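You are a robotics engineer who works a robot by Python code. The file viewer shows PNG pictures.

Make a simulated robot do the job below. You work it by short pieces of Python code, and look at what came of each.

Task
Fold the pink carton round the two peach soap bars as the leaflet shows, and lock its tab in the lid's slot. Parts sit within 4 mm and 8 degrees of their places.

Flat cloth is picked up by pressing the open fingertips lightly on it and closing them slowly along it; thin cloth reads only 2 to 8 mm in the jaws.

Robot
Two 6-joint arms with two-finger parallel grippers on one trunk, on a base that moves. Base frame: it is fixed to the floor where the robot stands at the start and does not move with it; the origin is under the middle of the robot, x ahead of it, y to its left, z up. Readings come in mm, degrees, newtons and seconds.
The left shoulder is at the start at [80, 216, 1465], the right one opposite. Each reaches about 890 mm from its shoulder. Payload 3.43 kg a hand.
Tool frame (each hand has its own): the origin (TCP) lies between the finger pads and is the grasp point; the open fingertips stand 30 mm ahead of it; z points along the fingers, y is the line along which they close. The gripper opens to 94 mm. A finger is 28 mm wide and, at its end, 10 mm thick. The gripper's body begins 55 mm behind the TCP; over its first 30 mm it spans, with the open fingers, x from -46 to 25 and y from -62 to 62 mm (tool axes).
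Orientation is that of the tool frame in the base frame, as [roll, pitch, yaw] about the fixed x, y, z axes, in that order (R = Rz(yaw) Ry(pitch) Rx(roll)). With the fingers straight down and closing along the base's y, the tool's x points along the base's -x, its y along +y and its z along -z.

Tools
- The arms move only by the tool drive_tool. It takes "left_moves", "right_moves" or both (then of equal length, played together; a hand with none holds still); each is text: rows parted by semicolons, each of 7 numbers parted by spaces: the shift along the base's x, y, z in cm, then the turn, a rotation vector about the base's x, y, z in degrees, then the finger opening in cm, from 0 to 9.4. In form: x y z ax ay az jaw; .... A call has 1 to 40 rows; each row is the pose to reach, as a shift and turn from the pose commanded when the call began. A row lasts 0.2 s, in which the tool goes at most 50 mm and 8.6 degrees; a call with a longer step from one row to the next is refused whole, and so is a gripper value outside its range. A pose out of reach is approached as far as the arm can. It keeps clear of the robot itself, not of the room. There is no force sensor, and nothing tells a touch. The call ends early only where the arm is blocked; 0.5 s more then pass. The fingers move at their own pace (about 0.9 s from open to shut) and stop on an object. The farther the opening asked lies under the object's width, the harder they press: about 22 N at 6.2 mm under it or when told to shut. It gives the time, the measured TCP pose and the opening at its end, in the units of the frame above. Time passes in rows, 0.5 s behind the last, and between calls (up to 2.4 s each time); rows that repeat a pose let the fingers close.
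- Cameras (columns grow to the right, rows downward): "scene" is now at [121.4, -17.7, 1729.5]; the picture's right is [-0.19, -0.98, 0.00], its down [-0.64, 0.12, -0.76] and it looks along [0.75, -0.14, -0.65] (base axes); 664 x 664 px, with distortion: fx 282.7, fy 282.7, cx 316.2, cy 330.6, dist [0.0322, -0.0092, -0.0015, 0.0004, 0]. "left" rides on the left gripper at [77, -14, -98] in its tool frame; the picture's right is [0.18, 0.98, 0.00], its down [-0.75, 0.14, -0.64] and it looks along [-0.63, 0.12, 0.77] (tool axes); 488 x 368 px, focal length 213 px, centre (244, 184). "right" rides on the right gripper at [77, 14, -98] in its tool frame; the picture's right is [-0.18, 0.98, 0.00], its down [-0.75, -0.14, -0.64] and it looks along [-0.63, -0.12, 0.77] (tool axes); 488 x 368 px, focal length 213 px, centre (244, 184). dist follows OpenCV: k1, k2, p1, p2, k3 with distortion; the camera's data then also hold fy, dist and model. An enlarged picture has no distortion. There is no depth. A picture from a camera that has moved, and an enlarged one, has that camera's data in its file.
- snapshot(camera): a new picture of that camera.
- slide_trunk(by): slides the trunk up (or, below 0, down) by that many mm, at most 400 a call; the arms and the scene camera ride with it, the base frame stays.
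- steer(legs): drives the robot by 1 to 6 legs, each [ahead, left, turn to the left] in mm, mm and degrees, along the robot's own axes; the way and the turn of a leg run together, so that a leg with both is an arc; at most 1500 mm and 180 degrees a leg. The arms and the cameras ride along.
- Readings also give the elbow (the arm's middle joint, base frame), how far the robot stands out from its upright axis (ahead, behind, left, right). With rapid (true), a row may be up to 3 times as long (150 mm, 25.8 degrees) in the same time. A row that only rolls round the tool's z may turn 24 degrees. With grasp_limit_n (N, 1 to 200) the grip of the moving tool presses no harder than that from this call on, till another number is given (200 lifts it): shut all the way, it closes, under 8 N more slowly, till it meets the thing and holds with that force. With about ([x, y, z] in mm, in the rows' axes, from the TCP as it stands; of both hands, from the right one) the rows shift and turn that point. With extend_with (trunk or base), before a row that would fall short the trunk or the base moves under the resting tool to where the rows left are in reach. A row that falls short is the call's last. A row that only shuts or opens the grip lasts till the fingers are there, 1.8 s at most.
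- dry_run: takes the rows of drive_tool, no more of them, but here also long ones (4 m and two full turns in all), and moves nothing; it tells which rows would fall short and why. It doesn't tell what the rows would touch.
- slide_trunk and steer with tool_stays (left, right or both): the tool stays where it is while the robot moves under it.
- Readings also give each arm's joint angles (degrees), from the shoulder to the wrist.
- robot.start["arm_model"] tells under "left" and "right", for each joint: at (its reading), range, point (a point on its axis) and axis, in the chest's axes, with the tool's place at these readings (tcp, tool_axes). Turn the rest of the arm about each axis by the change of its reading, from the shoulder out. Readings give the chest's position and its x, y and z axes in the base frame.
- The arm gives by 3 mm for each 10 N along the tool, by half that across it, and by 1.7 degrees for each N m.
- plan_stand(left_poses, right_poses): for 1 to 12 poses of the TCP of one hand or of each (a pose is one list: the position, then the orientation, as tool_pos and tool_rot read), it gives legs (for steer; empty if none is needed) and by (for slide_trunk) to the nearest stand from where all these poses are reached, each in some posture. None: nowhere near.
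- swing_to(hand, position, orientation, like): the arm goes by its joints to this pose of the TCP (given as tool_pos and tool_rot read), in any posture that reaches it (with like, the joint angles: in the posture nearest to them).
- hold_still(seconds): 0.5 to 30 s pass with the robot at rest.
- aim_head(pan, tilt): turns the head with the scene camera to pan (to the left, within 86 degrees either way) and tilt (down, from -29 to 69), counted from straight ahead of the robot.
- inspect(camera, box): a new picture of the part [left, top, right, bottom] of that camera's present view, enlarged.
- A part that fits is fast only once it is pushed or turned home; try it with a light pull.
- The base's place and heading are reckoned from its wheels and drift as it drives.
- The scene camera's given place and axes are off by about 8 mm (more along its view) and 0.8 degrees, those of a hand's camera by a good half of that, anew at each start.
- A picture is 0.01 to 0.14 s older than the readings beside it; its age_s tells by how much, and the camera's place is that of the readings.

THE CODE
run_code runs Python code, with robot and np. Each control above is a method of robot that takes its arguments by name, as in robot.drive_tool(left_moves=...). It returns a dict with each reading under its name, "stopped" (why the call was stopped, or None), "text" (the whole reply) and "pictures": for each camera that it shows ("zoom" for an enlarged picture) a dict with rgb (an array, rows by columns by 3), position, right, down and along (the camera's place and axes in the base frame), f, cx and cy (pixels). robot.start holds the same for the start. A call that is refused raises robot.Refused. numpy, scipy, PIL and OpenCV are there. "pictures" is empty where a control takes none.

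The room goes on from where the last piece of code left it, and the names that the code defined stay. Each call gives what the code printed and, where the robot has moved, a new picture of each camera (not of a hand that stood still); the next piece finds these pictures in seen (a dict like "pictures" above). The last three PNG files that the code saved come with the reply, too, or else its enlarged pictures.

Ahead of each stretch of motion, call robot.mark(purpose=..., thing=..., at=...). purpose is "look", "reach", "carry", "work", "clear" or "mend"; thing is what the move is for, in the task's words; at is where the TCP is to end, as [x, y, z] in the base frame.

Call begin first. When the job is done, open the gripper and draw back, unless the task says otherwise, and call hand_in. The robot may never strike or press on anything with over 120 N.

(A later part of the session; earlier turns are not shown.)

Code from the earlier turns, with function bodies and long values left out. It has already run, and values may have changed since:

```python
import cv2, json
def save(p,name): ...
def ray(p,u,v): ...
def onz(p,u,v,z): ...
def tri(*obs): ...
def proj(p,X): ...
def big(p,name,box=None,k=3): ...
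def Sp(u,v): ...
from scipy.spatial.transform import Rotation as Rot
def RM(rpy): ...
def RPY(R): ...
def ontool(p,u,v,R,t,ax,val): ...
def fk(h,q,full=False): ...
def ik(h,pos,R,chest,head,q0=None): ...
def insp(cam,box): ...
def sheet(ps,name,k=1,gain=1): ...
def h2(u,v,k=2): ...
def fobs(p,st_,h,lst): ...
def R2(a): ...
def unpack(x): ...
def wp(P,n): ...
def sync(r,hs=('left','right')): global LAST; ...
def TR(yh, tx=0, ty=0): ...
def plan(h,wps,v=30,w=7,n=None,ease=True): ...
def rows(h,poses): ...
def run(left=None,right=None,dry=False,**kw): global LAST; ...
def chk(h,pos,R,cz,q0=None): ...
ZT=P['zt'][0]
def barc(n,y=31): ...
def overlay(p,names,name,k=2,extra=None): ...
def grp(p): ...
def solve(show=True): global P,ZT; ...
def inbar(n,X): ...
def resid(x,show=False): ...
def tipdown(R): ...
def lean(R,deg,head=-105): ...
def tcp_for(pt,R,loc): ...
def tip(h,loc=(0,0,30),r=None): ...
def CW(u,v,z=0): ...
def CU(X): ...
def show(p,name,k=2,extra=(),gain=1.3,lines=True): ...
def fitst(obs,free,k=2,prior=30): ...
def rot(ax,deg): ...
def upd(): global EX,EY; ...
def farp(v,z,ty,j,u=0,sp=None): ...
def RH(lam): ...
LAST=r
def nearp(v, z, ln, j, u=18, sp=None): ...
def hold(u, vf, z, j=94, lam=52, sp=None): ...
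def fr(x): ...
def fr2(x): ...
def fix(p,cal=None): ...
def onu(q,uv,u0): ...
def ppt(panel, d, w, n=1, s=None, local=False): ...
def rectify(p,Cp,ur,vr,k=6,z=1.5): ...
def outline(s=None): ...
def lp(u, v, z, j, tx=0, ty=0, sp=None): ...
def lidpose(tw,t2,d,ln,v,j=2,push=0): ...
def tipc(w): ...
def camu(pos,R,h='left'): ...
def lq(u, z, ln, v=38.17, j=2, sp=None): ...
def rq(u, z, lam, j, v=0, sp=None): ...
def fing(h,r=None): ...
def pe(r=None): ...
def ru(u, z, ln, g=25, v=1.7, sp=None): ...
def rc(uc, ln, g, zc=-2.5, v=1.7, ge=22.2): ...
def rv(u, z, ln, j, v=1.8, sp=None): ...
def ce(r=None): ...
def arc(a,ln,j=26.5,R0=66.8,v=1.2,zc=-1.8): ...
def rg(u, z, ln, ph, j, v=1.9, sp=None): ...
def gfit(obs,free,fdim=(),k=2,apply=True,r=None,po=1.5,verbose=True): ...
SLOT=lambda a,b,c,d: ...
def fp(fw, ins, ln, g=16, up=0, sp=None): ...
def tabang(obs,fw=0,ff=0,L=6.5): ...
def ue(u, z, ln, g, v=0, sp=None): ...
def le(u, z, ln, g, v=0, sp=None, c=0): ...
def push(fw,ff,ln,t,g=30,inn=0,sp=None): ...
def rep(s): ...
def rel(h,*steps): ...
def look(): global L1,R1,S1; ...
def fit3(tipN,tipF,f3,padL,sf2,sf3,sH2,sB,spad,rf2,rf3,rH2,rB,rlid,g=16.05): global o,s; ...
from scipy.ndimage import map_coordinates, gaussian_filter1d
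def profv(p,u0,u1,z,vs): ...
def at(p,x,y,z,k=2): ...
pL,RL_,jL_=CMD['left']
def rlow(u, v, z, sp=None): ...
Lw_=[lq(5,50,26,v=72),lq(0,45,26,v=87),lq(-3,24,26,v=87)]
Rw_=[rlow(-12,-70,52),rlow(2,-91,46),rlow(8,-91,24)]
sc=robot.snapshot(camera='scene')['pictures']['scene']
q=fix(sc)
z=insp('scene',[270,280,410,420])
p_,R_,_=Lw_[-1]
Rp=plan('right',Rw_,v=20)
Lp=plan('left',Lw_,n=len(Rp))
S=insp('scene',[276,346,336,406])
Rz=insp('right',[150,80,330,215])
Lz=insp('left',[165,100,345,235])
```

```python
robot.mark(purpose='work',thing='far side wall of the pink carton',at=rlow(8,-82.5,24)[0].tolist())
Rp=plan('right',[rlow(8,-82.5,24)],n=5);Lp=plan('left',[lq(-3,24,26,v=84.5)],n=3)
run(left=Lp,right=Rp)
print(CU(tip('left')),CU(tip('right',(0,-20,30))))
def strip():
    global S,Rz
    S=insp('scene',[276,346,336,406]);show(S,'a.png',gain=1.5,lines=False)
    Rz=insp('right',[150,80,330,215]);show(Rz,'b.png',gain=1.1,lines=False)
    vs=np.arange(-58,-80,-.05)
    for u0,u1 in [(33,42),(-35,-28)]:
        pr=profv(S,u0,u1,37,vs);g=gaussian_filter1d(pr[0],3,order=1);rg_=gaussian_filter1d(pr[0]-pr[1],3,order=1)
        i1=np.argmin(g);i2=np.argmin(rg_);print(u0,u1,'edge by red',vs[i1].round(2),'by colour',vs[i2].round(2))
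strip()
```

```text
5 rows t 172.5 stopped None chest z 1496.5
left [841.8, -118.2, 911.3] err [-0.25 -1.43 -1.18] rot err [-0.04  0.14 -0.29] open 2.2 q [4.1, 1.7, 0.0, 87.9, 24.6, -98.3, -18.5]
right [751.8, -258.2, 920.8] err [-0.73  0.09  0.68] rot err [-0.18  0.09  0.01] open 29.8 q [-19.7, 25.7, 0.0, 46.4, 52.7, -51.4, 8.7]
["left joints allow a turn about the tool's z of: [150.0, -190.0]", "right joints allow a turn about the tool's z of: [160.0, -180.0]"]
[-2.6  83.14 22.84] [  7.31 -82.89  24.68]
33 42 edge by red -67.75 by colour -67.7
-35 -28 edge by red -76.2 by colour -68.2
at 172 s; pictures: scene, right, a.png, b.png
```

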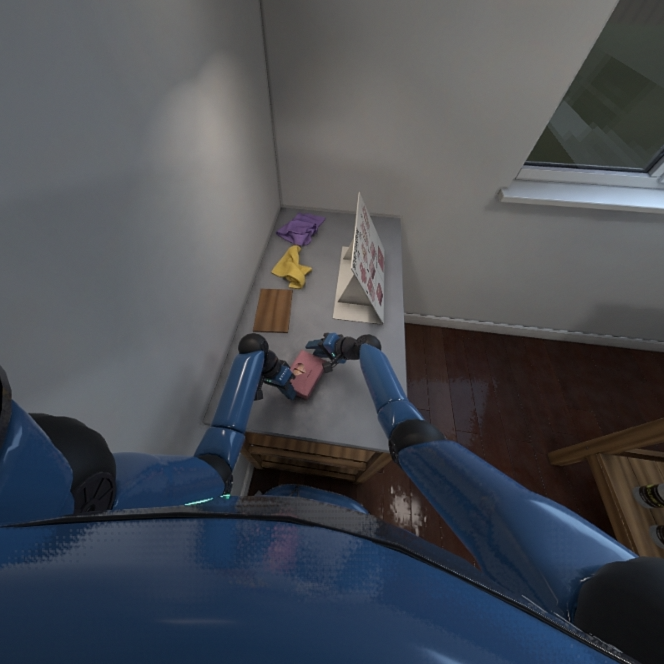

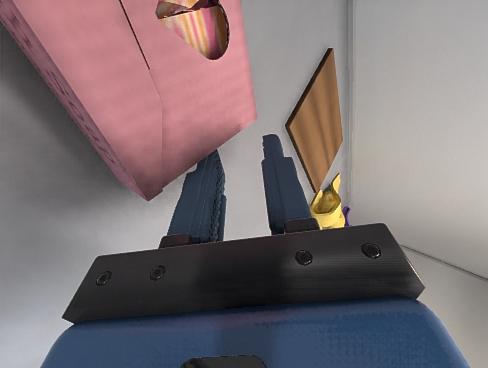

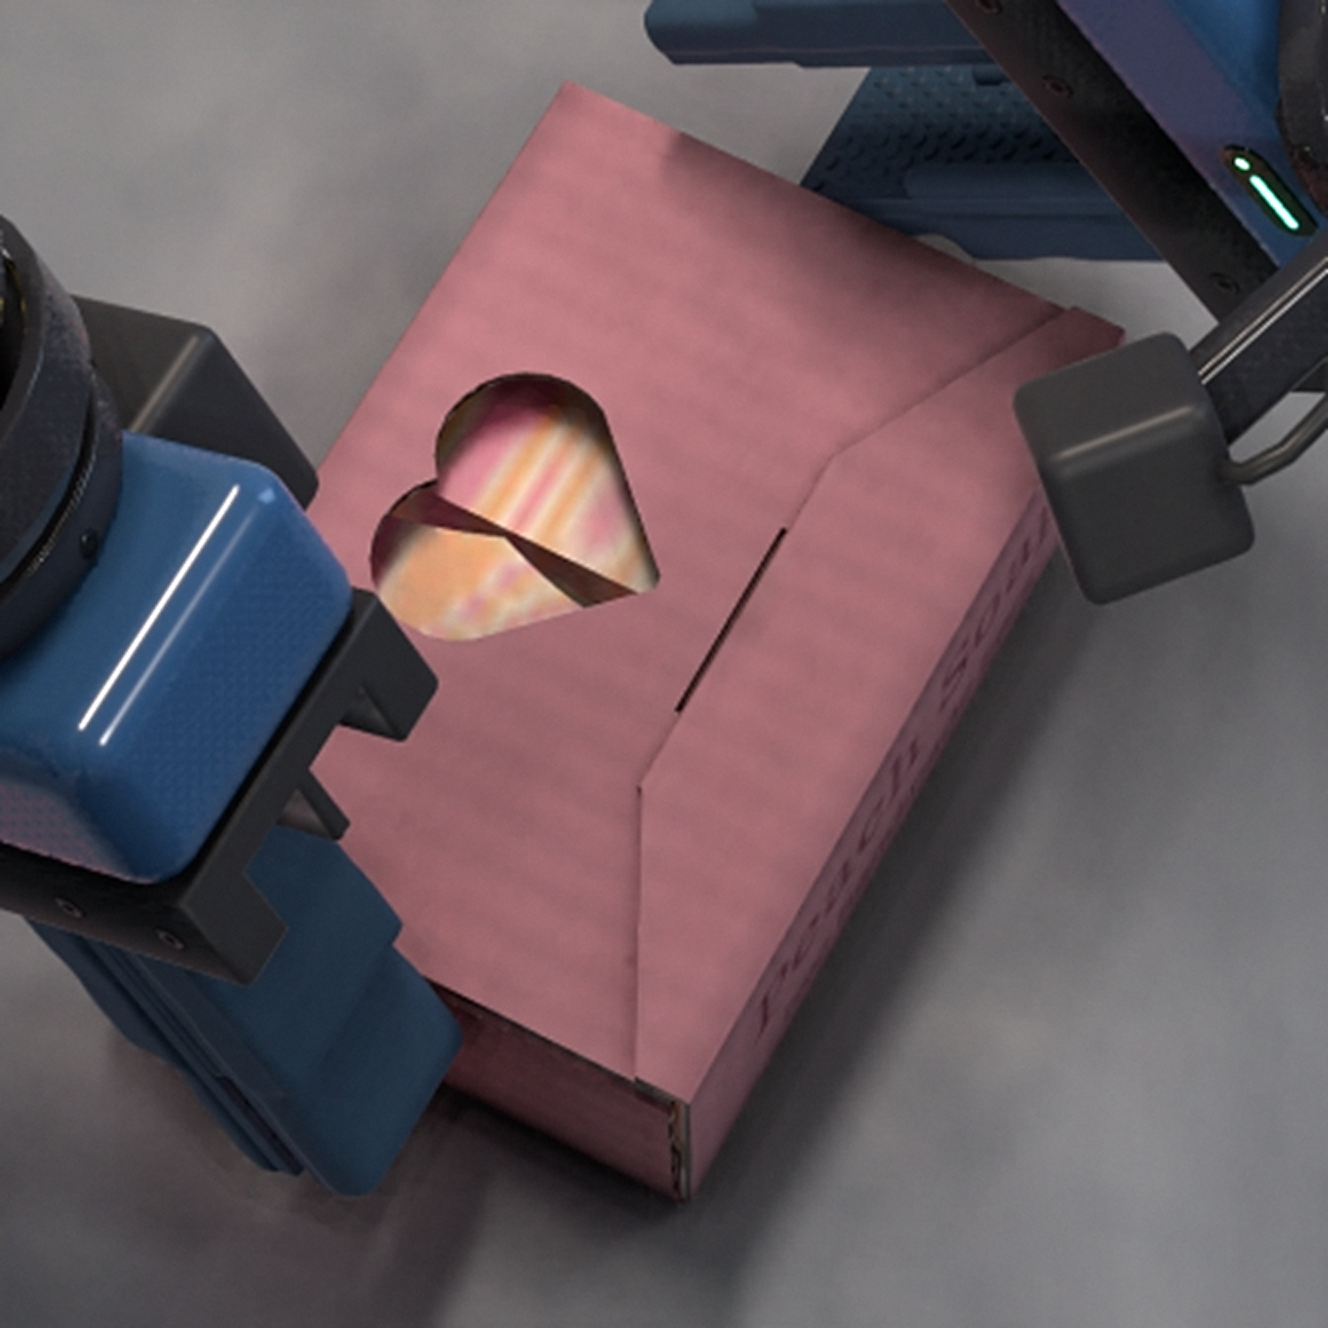

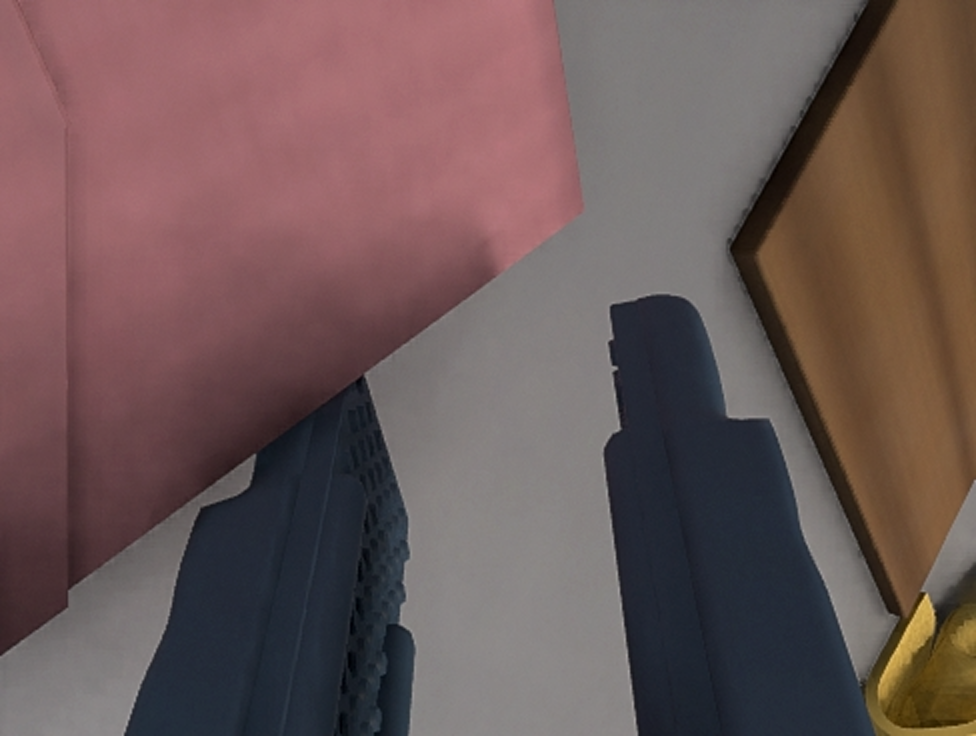

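```python
Rp=plan('right',[rlow(8,-92,25)],n=3);Lp=plan('left',[lq(-3,25,26,v=92)],n=3)
robot.mark(purpose='clear',thing='side walls of the pink carton',at=Rp[-1][0].tolist())
run(left=Lp,right=Rp)
strip()
Lz=insp('left',[165,100,345,235]);show(Lz,'c.png',gain=1.9,lines=False)
```

```text
3 rows t 173.4 stopped None chest z 1496.5
left [844.9, -110.9, 913.1] err [-0.68 -0.74 -0.38] rot err [-0.04  0.14 -0.29] open 2.2 q [4.4, 0.6, 0.0, 89.3, 24.6, -98.8, -18.7]
right [746.8, -266.1, 921.2] err [-1.26  0.57  0.08] rot err [-0.18  0.09  0.01] open 29.8 q [-19.0, 27.7, 0.0, 43.0, 53.7, -51.1, 6.8]
["left joints allow a turn about the tool's z of: [150.0, -190.0]", "right joints allow a turn about the tool's z of: [160.0, -180.0]"]
33 42 edge by red -67.8 by colour -67.8
-35 -28 edge by red -68.3 by colour -68.3
at 173 s; pictures: scene, right, left, a.png, b.png, c.png
```

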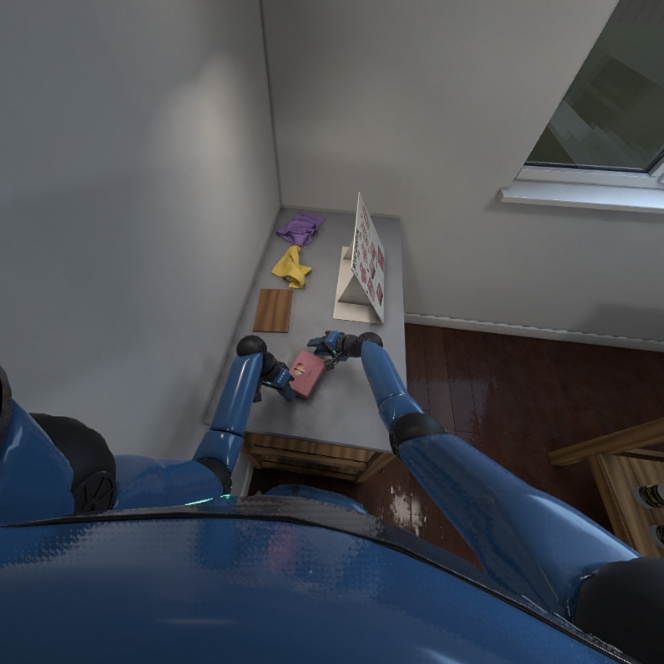

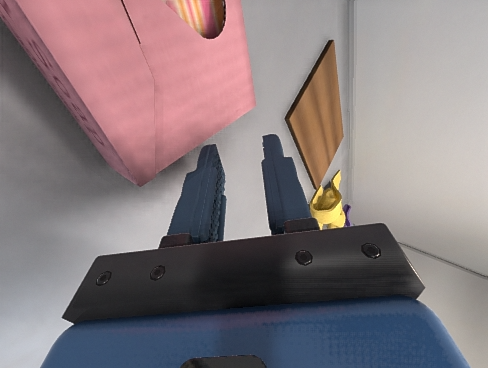

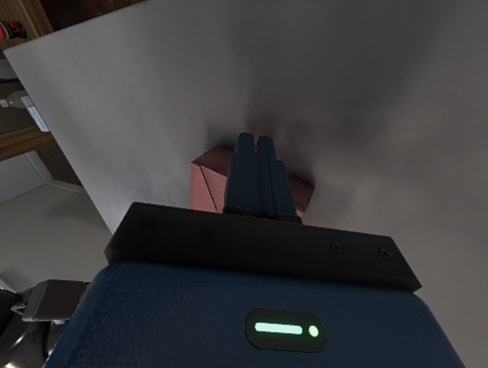

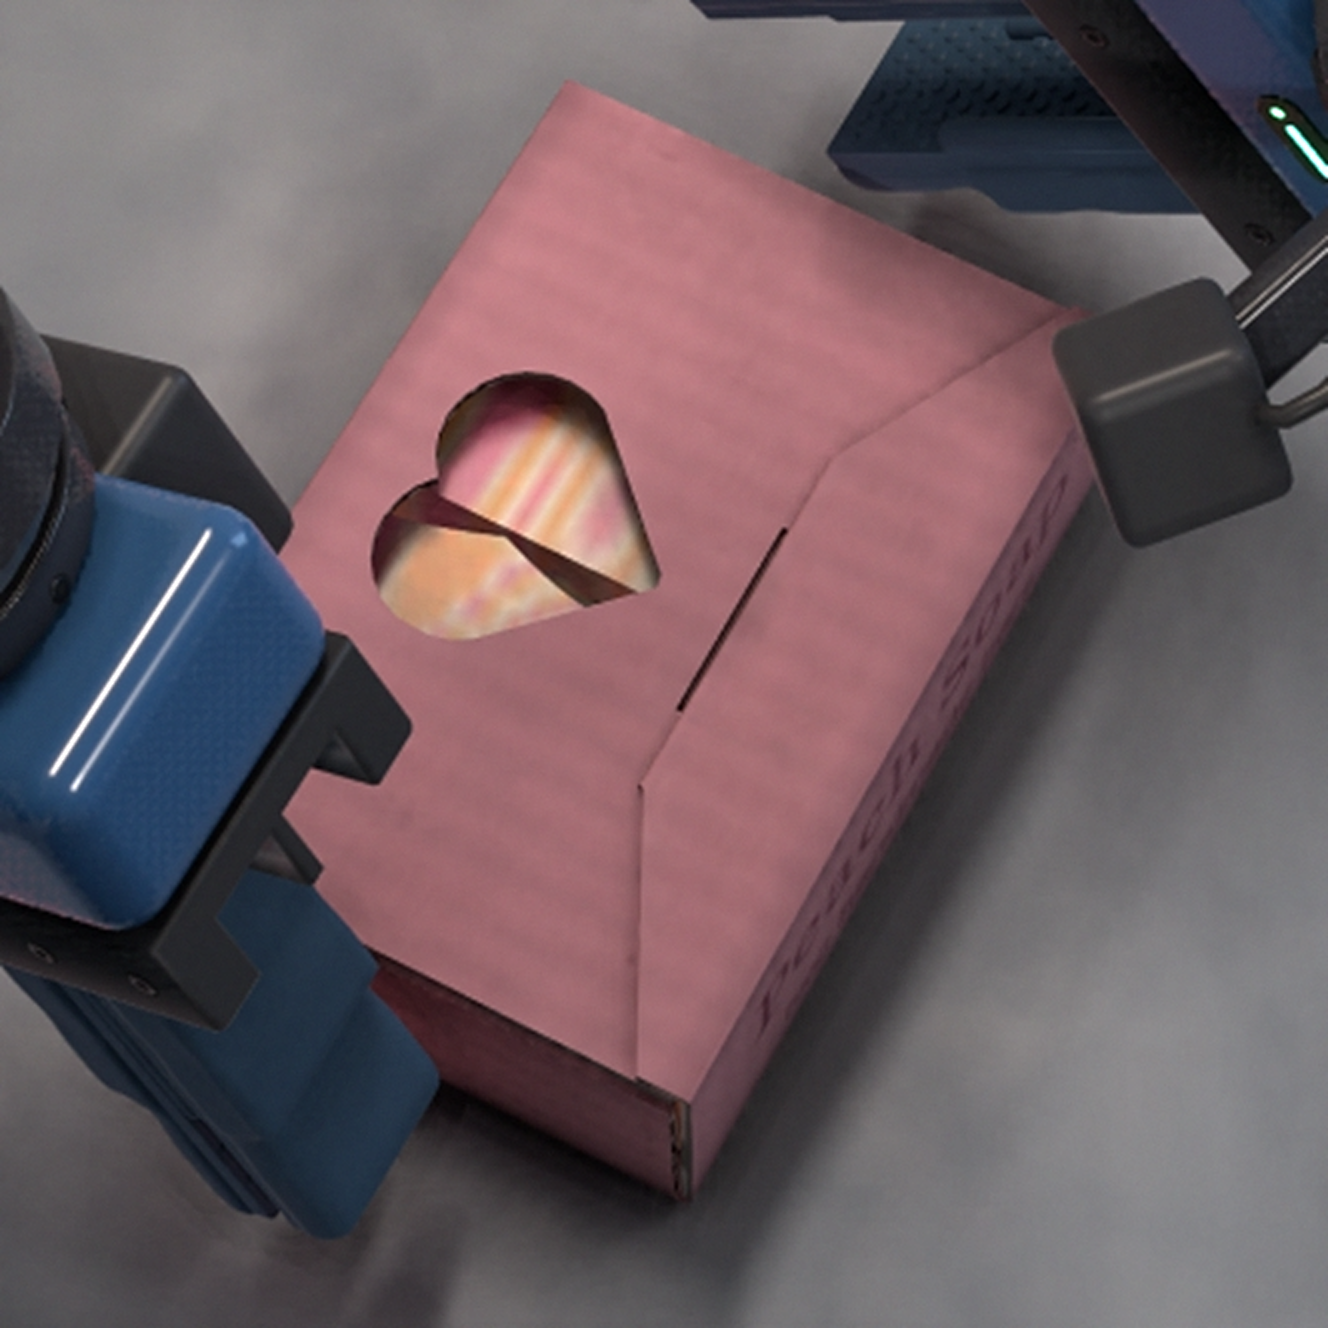

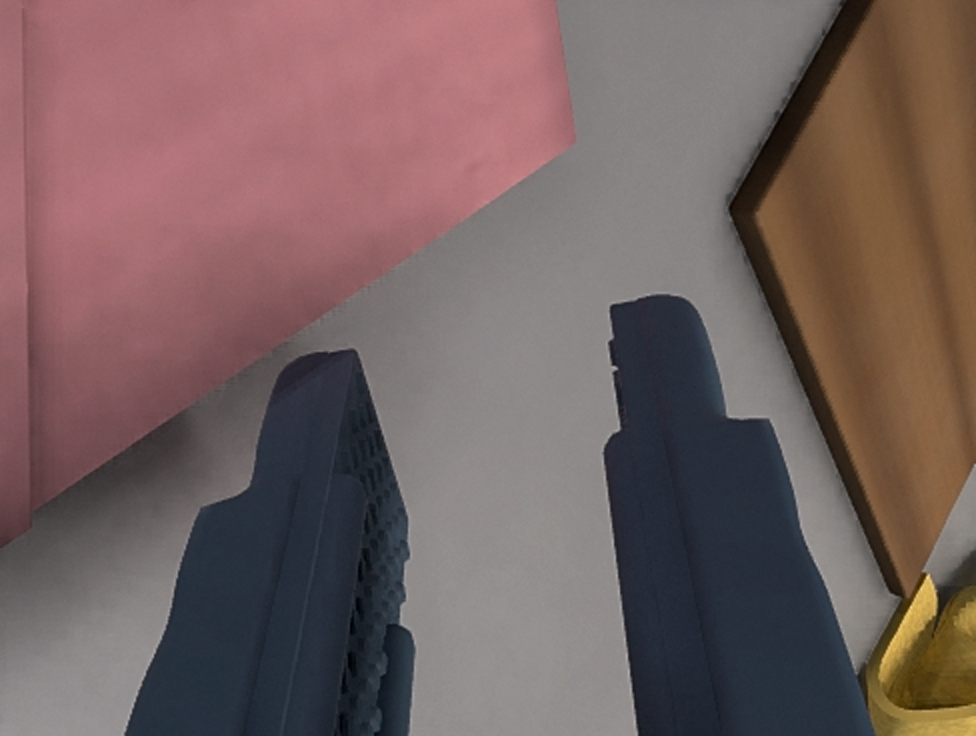

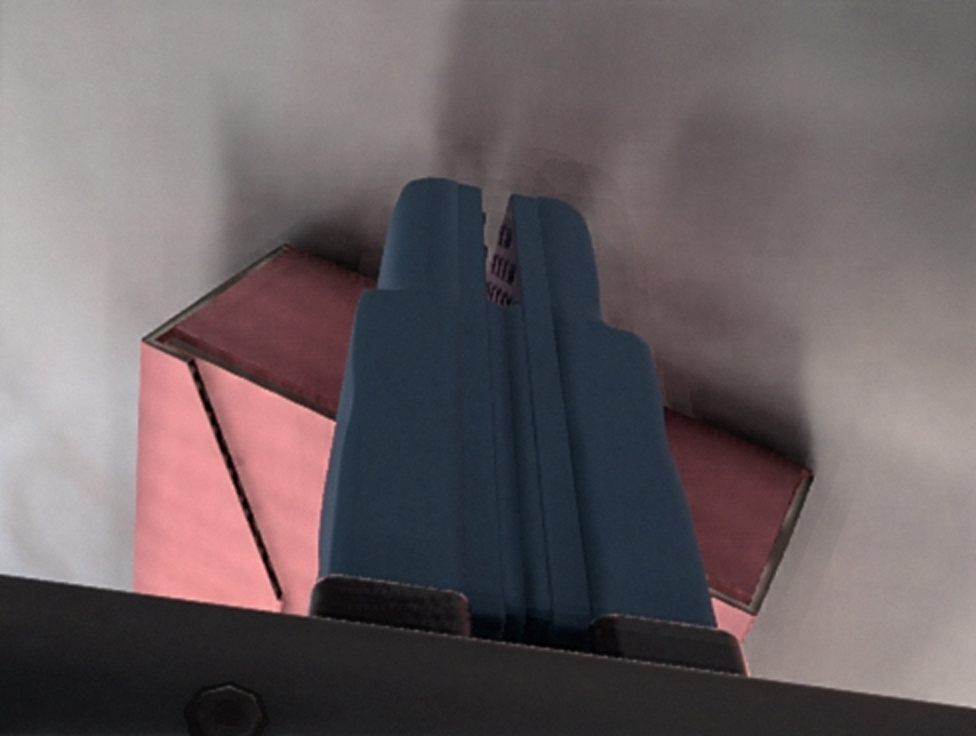

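```python
Lw_=[lq(-3,75,26,v=100),lq(-15,170,26,v=150)]
Rw_=[rlow(0,-98,75),rlow(-90,-70,185)]
Rp=plan('right',Rw_,v=28);Lp=plan('left',Lw_,n=len(Rp))
Lp=[(p,R,(j if i<2 else 80)) for i,(p,R,j) in enumerate(Lp)]
Rp=[(p,R,(j if i<2 else 80)) for i,(p,R,j) in enumerate(Rp)]
for a,b in zip(Lp,Rp): print(CU(a[0]+a[1]@[0,0,30]),a[2],CU(b[0]+b[1]@[0,-20,30]),b[2])
print('left wrist',Lp[-1][0]+Lp[-1][1]@[0,0,-260])
d=run(left=Lp,right=Rp,dry=True)
if 'every row is in reach' in d['text']:
    robot.mark(purpose='clear',thing='pink carton',at=Rp[-1][0].tolist())
    run(left=Lp,right=Rp)
    S=insp('scene',[276,346,336,406]);show(S,'a.png',gain=1.5,lines=False)
```

```text
[-2.73 93.01 36.53] 2.0 [  6.65 -93.79  39.44] 30.0
[-2.75 96.55 59.08] 2.0 [  1.95 -96.95  66.88] 30.0
[ -3.13 101.42  80.63] 80 [ -5.37 -99.32  91.38] 80
[ -4.29 108.35 101.53] 80 [-17.14 -98.02 114.77] 80
[ -6.39 117.67 121.92] 80 [-33.2  -93.3  136.94] 80
[ -9.32 129.16 141.7 ] 80 [-53.23 -85.69 157.58] 80
[-12.95 142.61 160.76] 80 [-76.9  -75.71 176.38] 80
[-15. 150. 170.] 80 [-90. -70. 185.] 80
left wrist [ 962.86 -107.05 1292.17]
8 rows: left hand would fall short: row 6, 7, 8 (row 6: joint 5 at its end (1 is at the shoulder); short by 21.0 mm and 0.0 degrees; no clear posture reaches the last pose from here; it does with the base 71.0 mm ahead and 71.0 to the left; it does with the tool turned by [-13.0, -5.0, 5.0] degrees about the base axes; with extend_with the robot looks for a place from which the rows are in reach)
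at 173 s; pictures: scene
```

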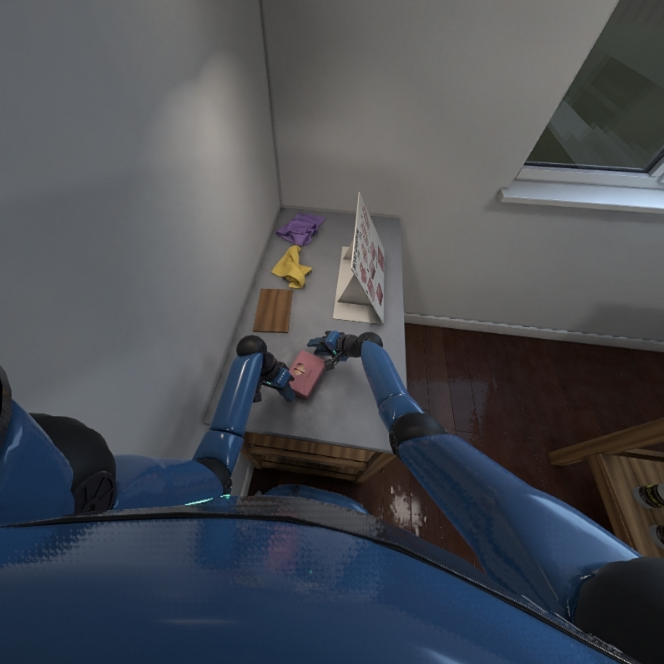

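```python
Rl2=Rot.from_rotvec([-28,-4,5],degrees=True).as_matrix()@RL_
Lw_=[lq(-3,72,26,v=100),(tcp_for(CW(-10,135,165),Rl2,(0,0,30)),Rl2,2)]
Rp=plan('right',Rw_,v=28);Lp=plan('left',Lw_,n=len(Rp))
Lp=[(p,R,(j if i<2 else 80)) for i,(p,R,j) in enumerate(Lp)]
Rp=[(p,R,(j if i<2 else 80)) for i,(p,R,j) in enumerate(Rp)]
for a,b in zip(Lp,Rp): print(CU(a[0]+a[1]@[0,0,30]),a[2],CU(b[0]+b[1]@[0,-20,30]),b[2])
print('left wrist',Lp[-1][0]+Lp[-1][1]@[0,0,-260],'cam',Lp[-1][0]+Lp[-1][1]@[77,-14,-98])
d=run(left=Lp,right=Rp,dry=True)
if 'every row is in reach' in d['text']:
    robot.mark(purpose='clear',thing='pink carton',at=Rp[-1][0].tolist())
    run(left=Lp,right=Rp)
    S=insp('scene',[276,346,336,406]);show(S,'a.png',gain=1.5,lines=False)
```

```text
[-2.69 93.54 37.72] 2.0 [  6.65 -93.79  39.44] 30.0
[-2.73 97.73 61.95] 2.0 [  1.95 -96.95  66.88] 30.0
[ -2.68 101.8   83.16] 80 [ -5.37 -99.32  91.38] 80
[ -2.79 106.41 103.16] 80 [-17.14 -98.02 114.77] 80
[ -3.78 112.64 122.35] 80 [-33.2  -93.3  136.94] 80
[ -5.63 120.46 140.47] 80 [-53.23 -85.69 157.58] 80
[ -8.33 129.79 157.22] 80 [-76.9  -75.71 176.38] 80
[-10. 135. 165.] 80 [-90. -70. 185.] 80
left wrist [ 940.7    17.29 1289.42] cam [ 908.42   42.92 1114.29]
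8 rows: every row is in reach
8 rows t 176.2 stopped None chest z 1496.5
left [855.9, -54.2, 1053.0] err [-1.75  0.26 -0.71] rot err [-0.11 -0.06 -0.28] open 79.9 q [-2.1, -21.9, 0.0, 135.5, 14.0, -92.6, -11.1]
right [670.6, -202.7, 1081.7] err [-1.38 -1.61  0.58] rot err [-0.17  0.32 -0.19] open 79.8 q [-9.8, 11.4, 0.0, 97.2, 43.6, -83.5, 30.8]
["left joints allow a turn about the tool's z of: [160.0, -180.0]", "right joints allow a turn about the tool's z of: [140.0, -200.0]"]
at 176 s; pictures: scene, right, left, a.png
```

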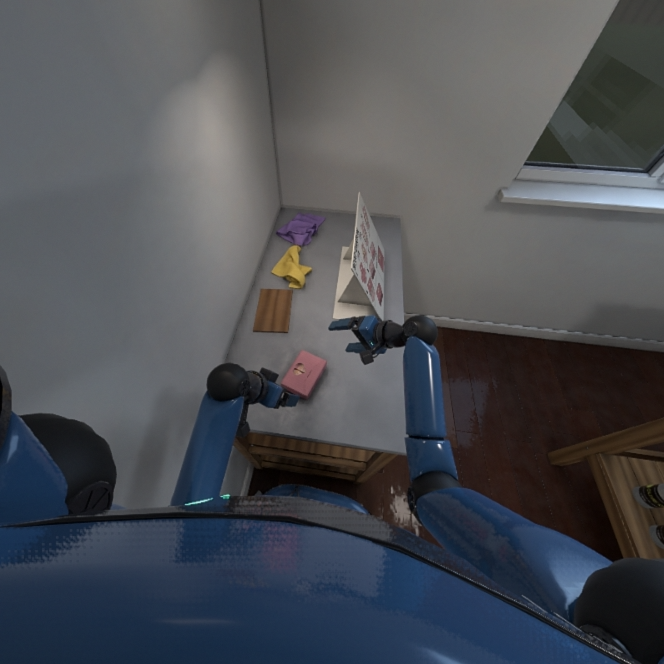

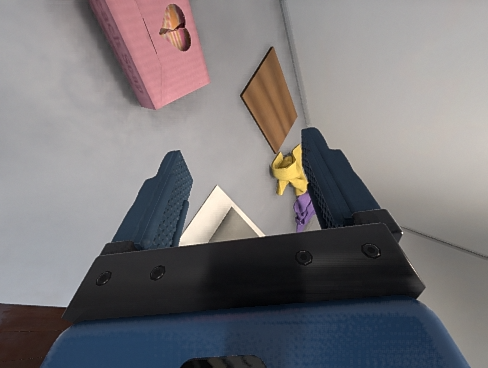

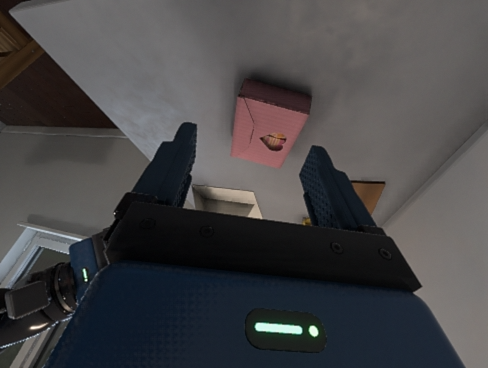

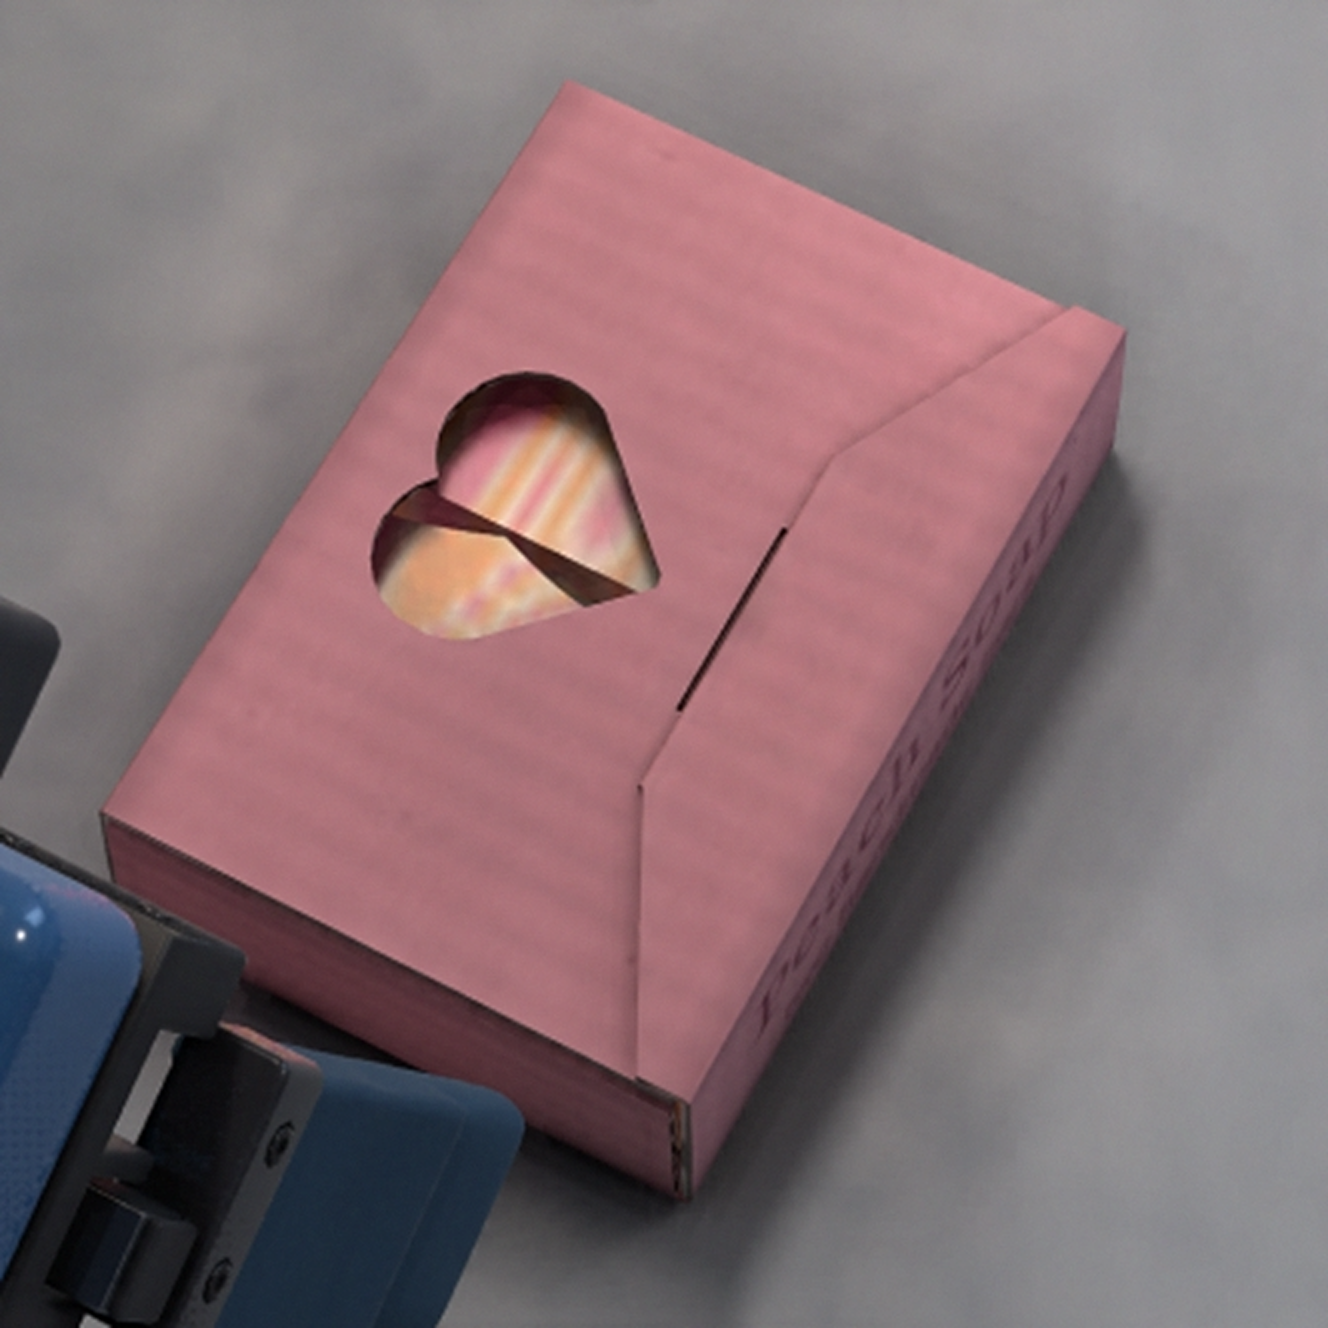

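```python
Lz=insp('left',[222,70,322,175]);show(Lz,'a.png',gain=2.0,lines=False)
Rz=insp('right',[80,0,230,115]);show(Rz,'b.png',gain=1.2,lines=False)
Lf=insp('scene',[335,185,400,330]);show(Lf,'c.png',gain=1.3,lines=False)
S2=insp('scene',[276,346,336,406])
print('change since last picture',np.abs(cv2.GaussianBlur(S2['rgb'].astype(float),(0,0),2)-cv2.GaussianBlur(S['rgb'].astype(float),(0,0),2)).max())
print(CU(fix(Lz)['position']),CU(fix(Rz)['position']))
```

```text
change since last picture 1.3639471116341753
[-12.71 262.84 260.07] [-164.29   10.57  295.29]
at 176 s; pictures: a.png, b.png, c.png
```

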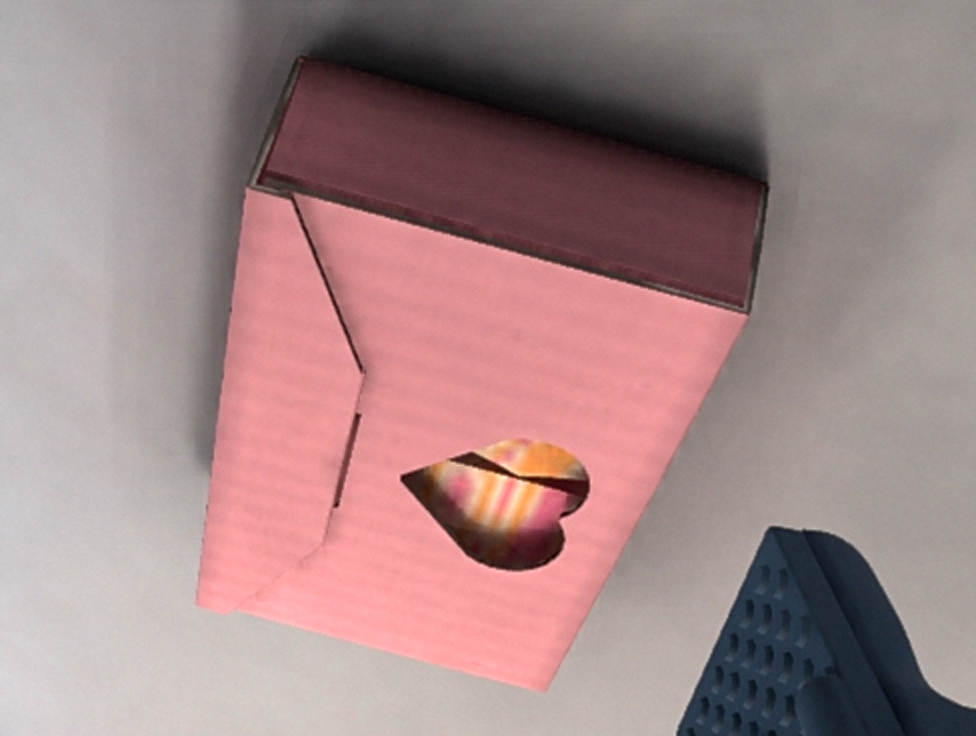

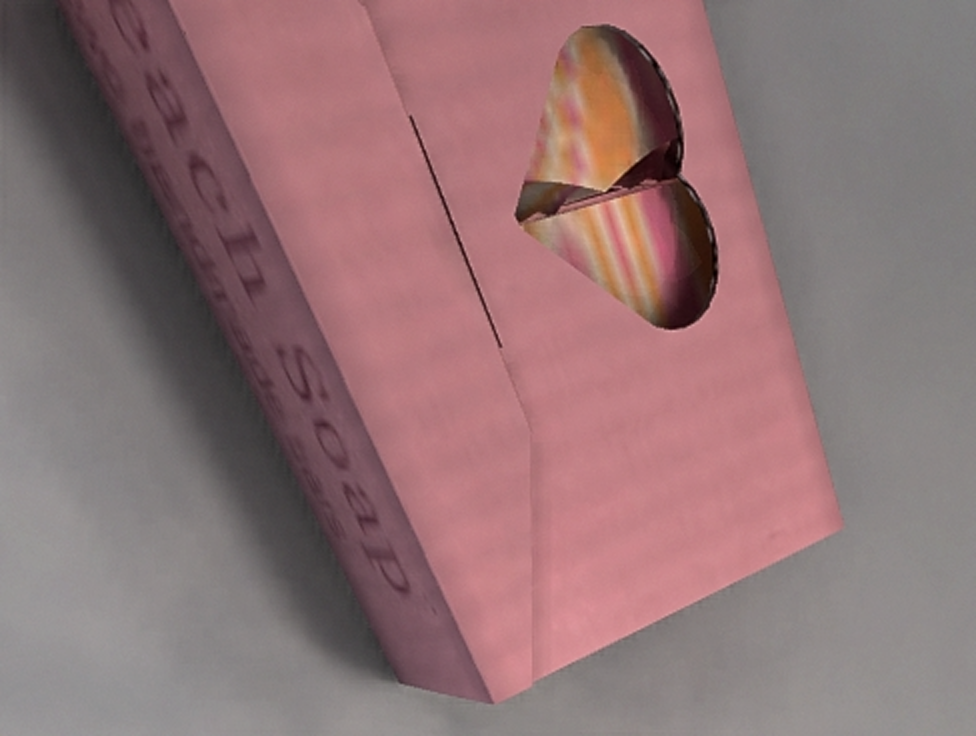

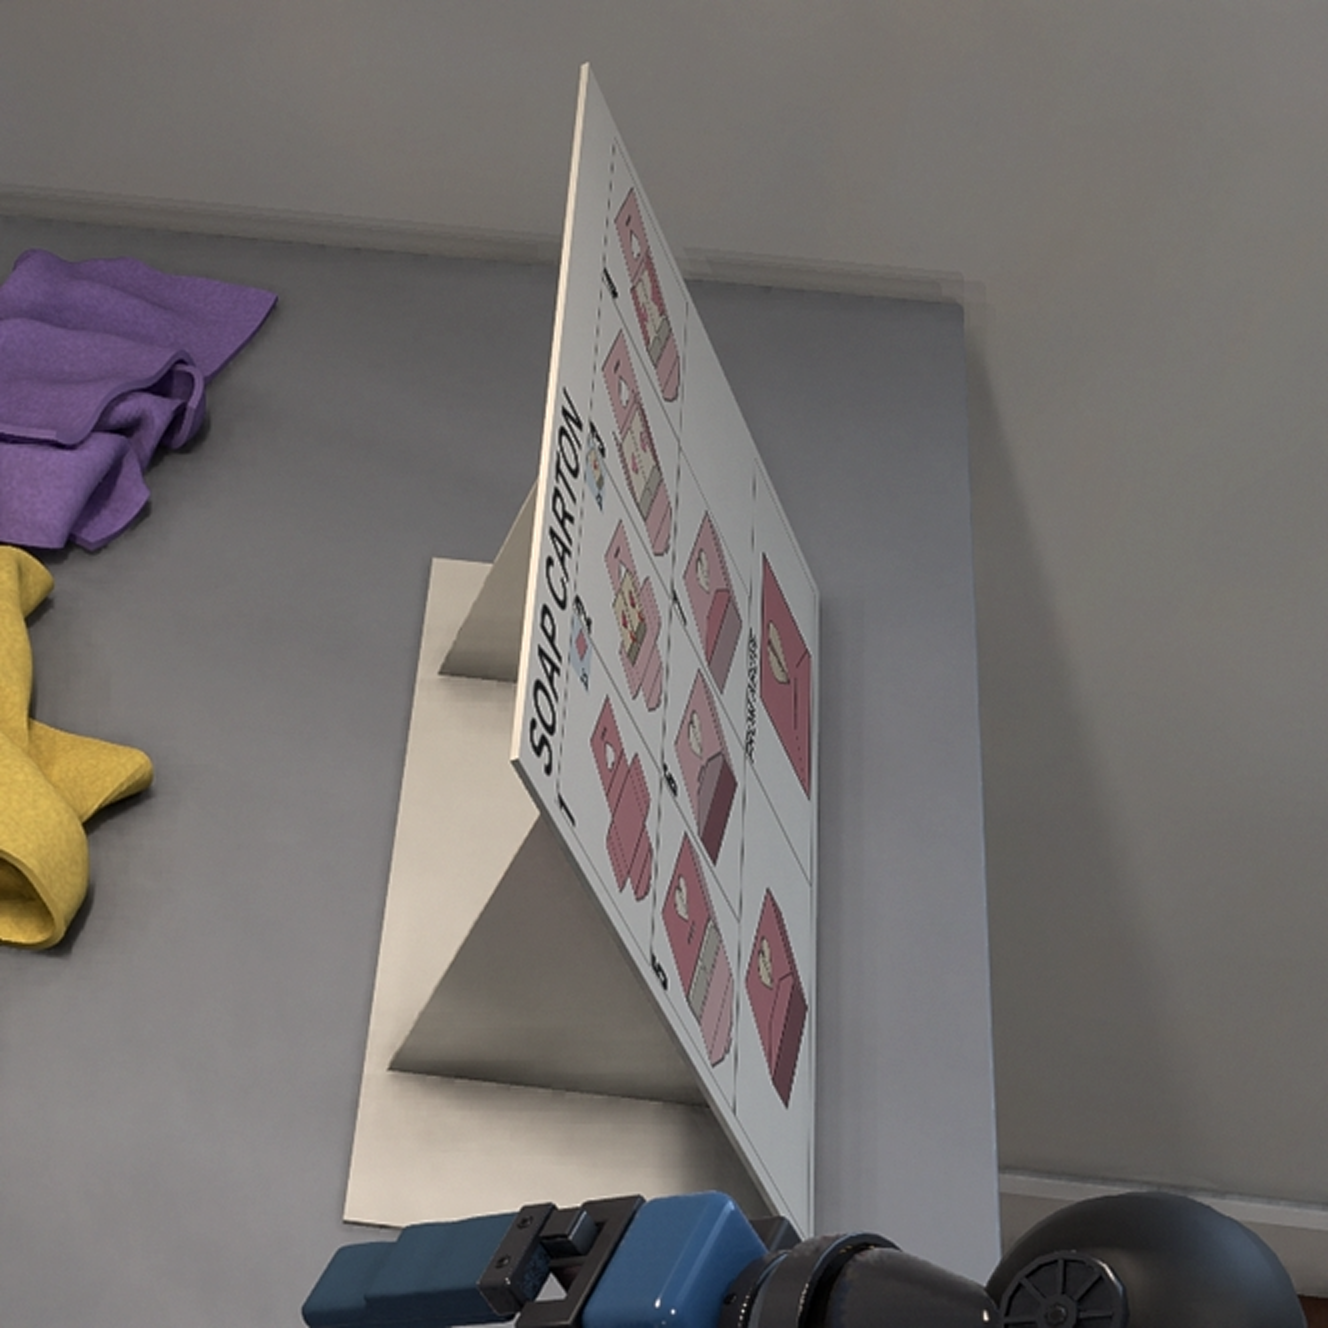

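```python
def atv(p,x,y,v,k=2):
    q=fix(p);o,d=ray(q,(x+.5)/k-.5,(y+.5)/k-.5);a=CU(o);b=CU(o+d)-a;return a+b*(v-a[1])/b[1]
P_={k:atv(Lz,*xy,69.6) for k,xy in dict(fb=(297,58),ft=(246,188),bb=(769,186),bt=(749,314)).items()}
print(P_)
ang=lambda a,b:np.degrees(np.arctan2(b[2]-a[2],b[0]-a[0]))
base=ang(P_['fb'],P_['bb'])
print('front wall',180-(ang(P_['fb'],P_['ft'])-base),'back wall',ang(P_['bb'],P_['bt'])-base,'top',ang(P_['ft'],P_['bt'])-base)
print('widths',P_['bb'][0]-P_['fb'][0],P_['bt'][0]-P_['ft'][0])
```

```text
{'fb': array([-46.68,  69.6 ,   1.98]), 'ft': array([-47.32,  69.6 ,  40.16]), 'bb': array([48.76, 69.6 ,  0.8 ]), 'bt': array([47.96, 69.6 , 36.58])}
front wall 88.34459131328676 back wall 91.98727869465044 top -1.4461226120486521
widths 95.44582637132635 95.27837897070364
at 176 s; pictures: none, as the robot has not moved
```

Request:
hand_in()

```text
Handed in.
```

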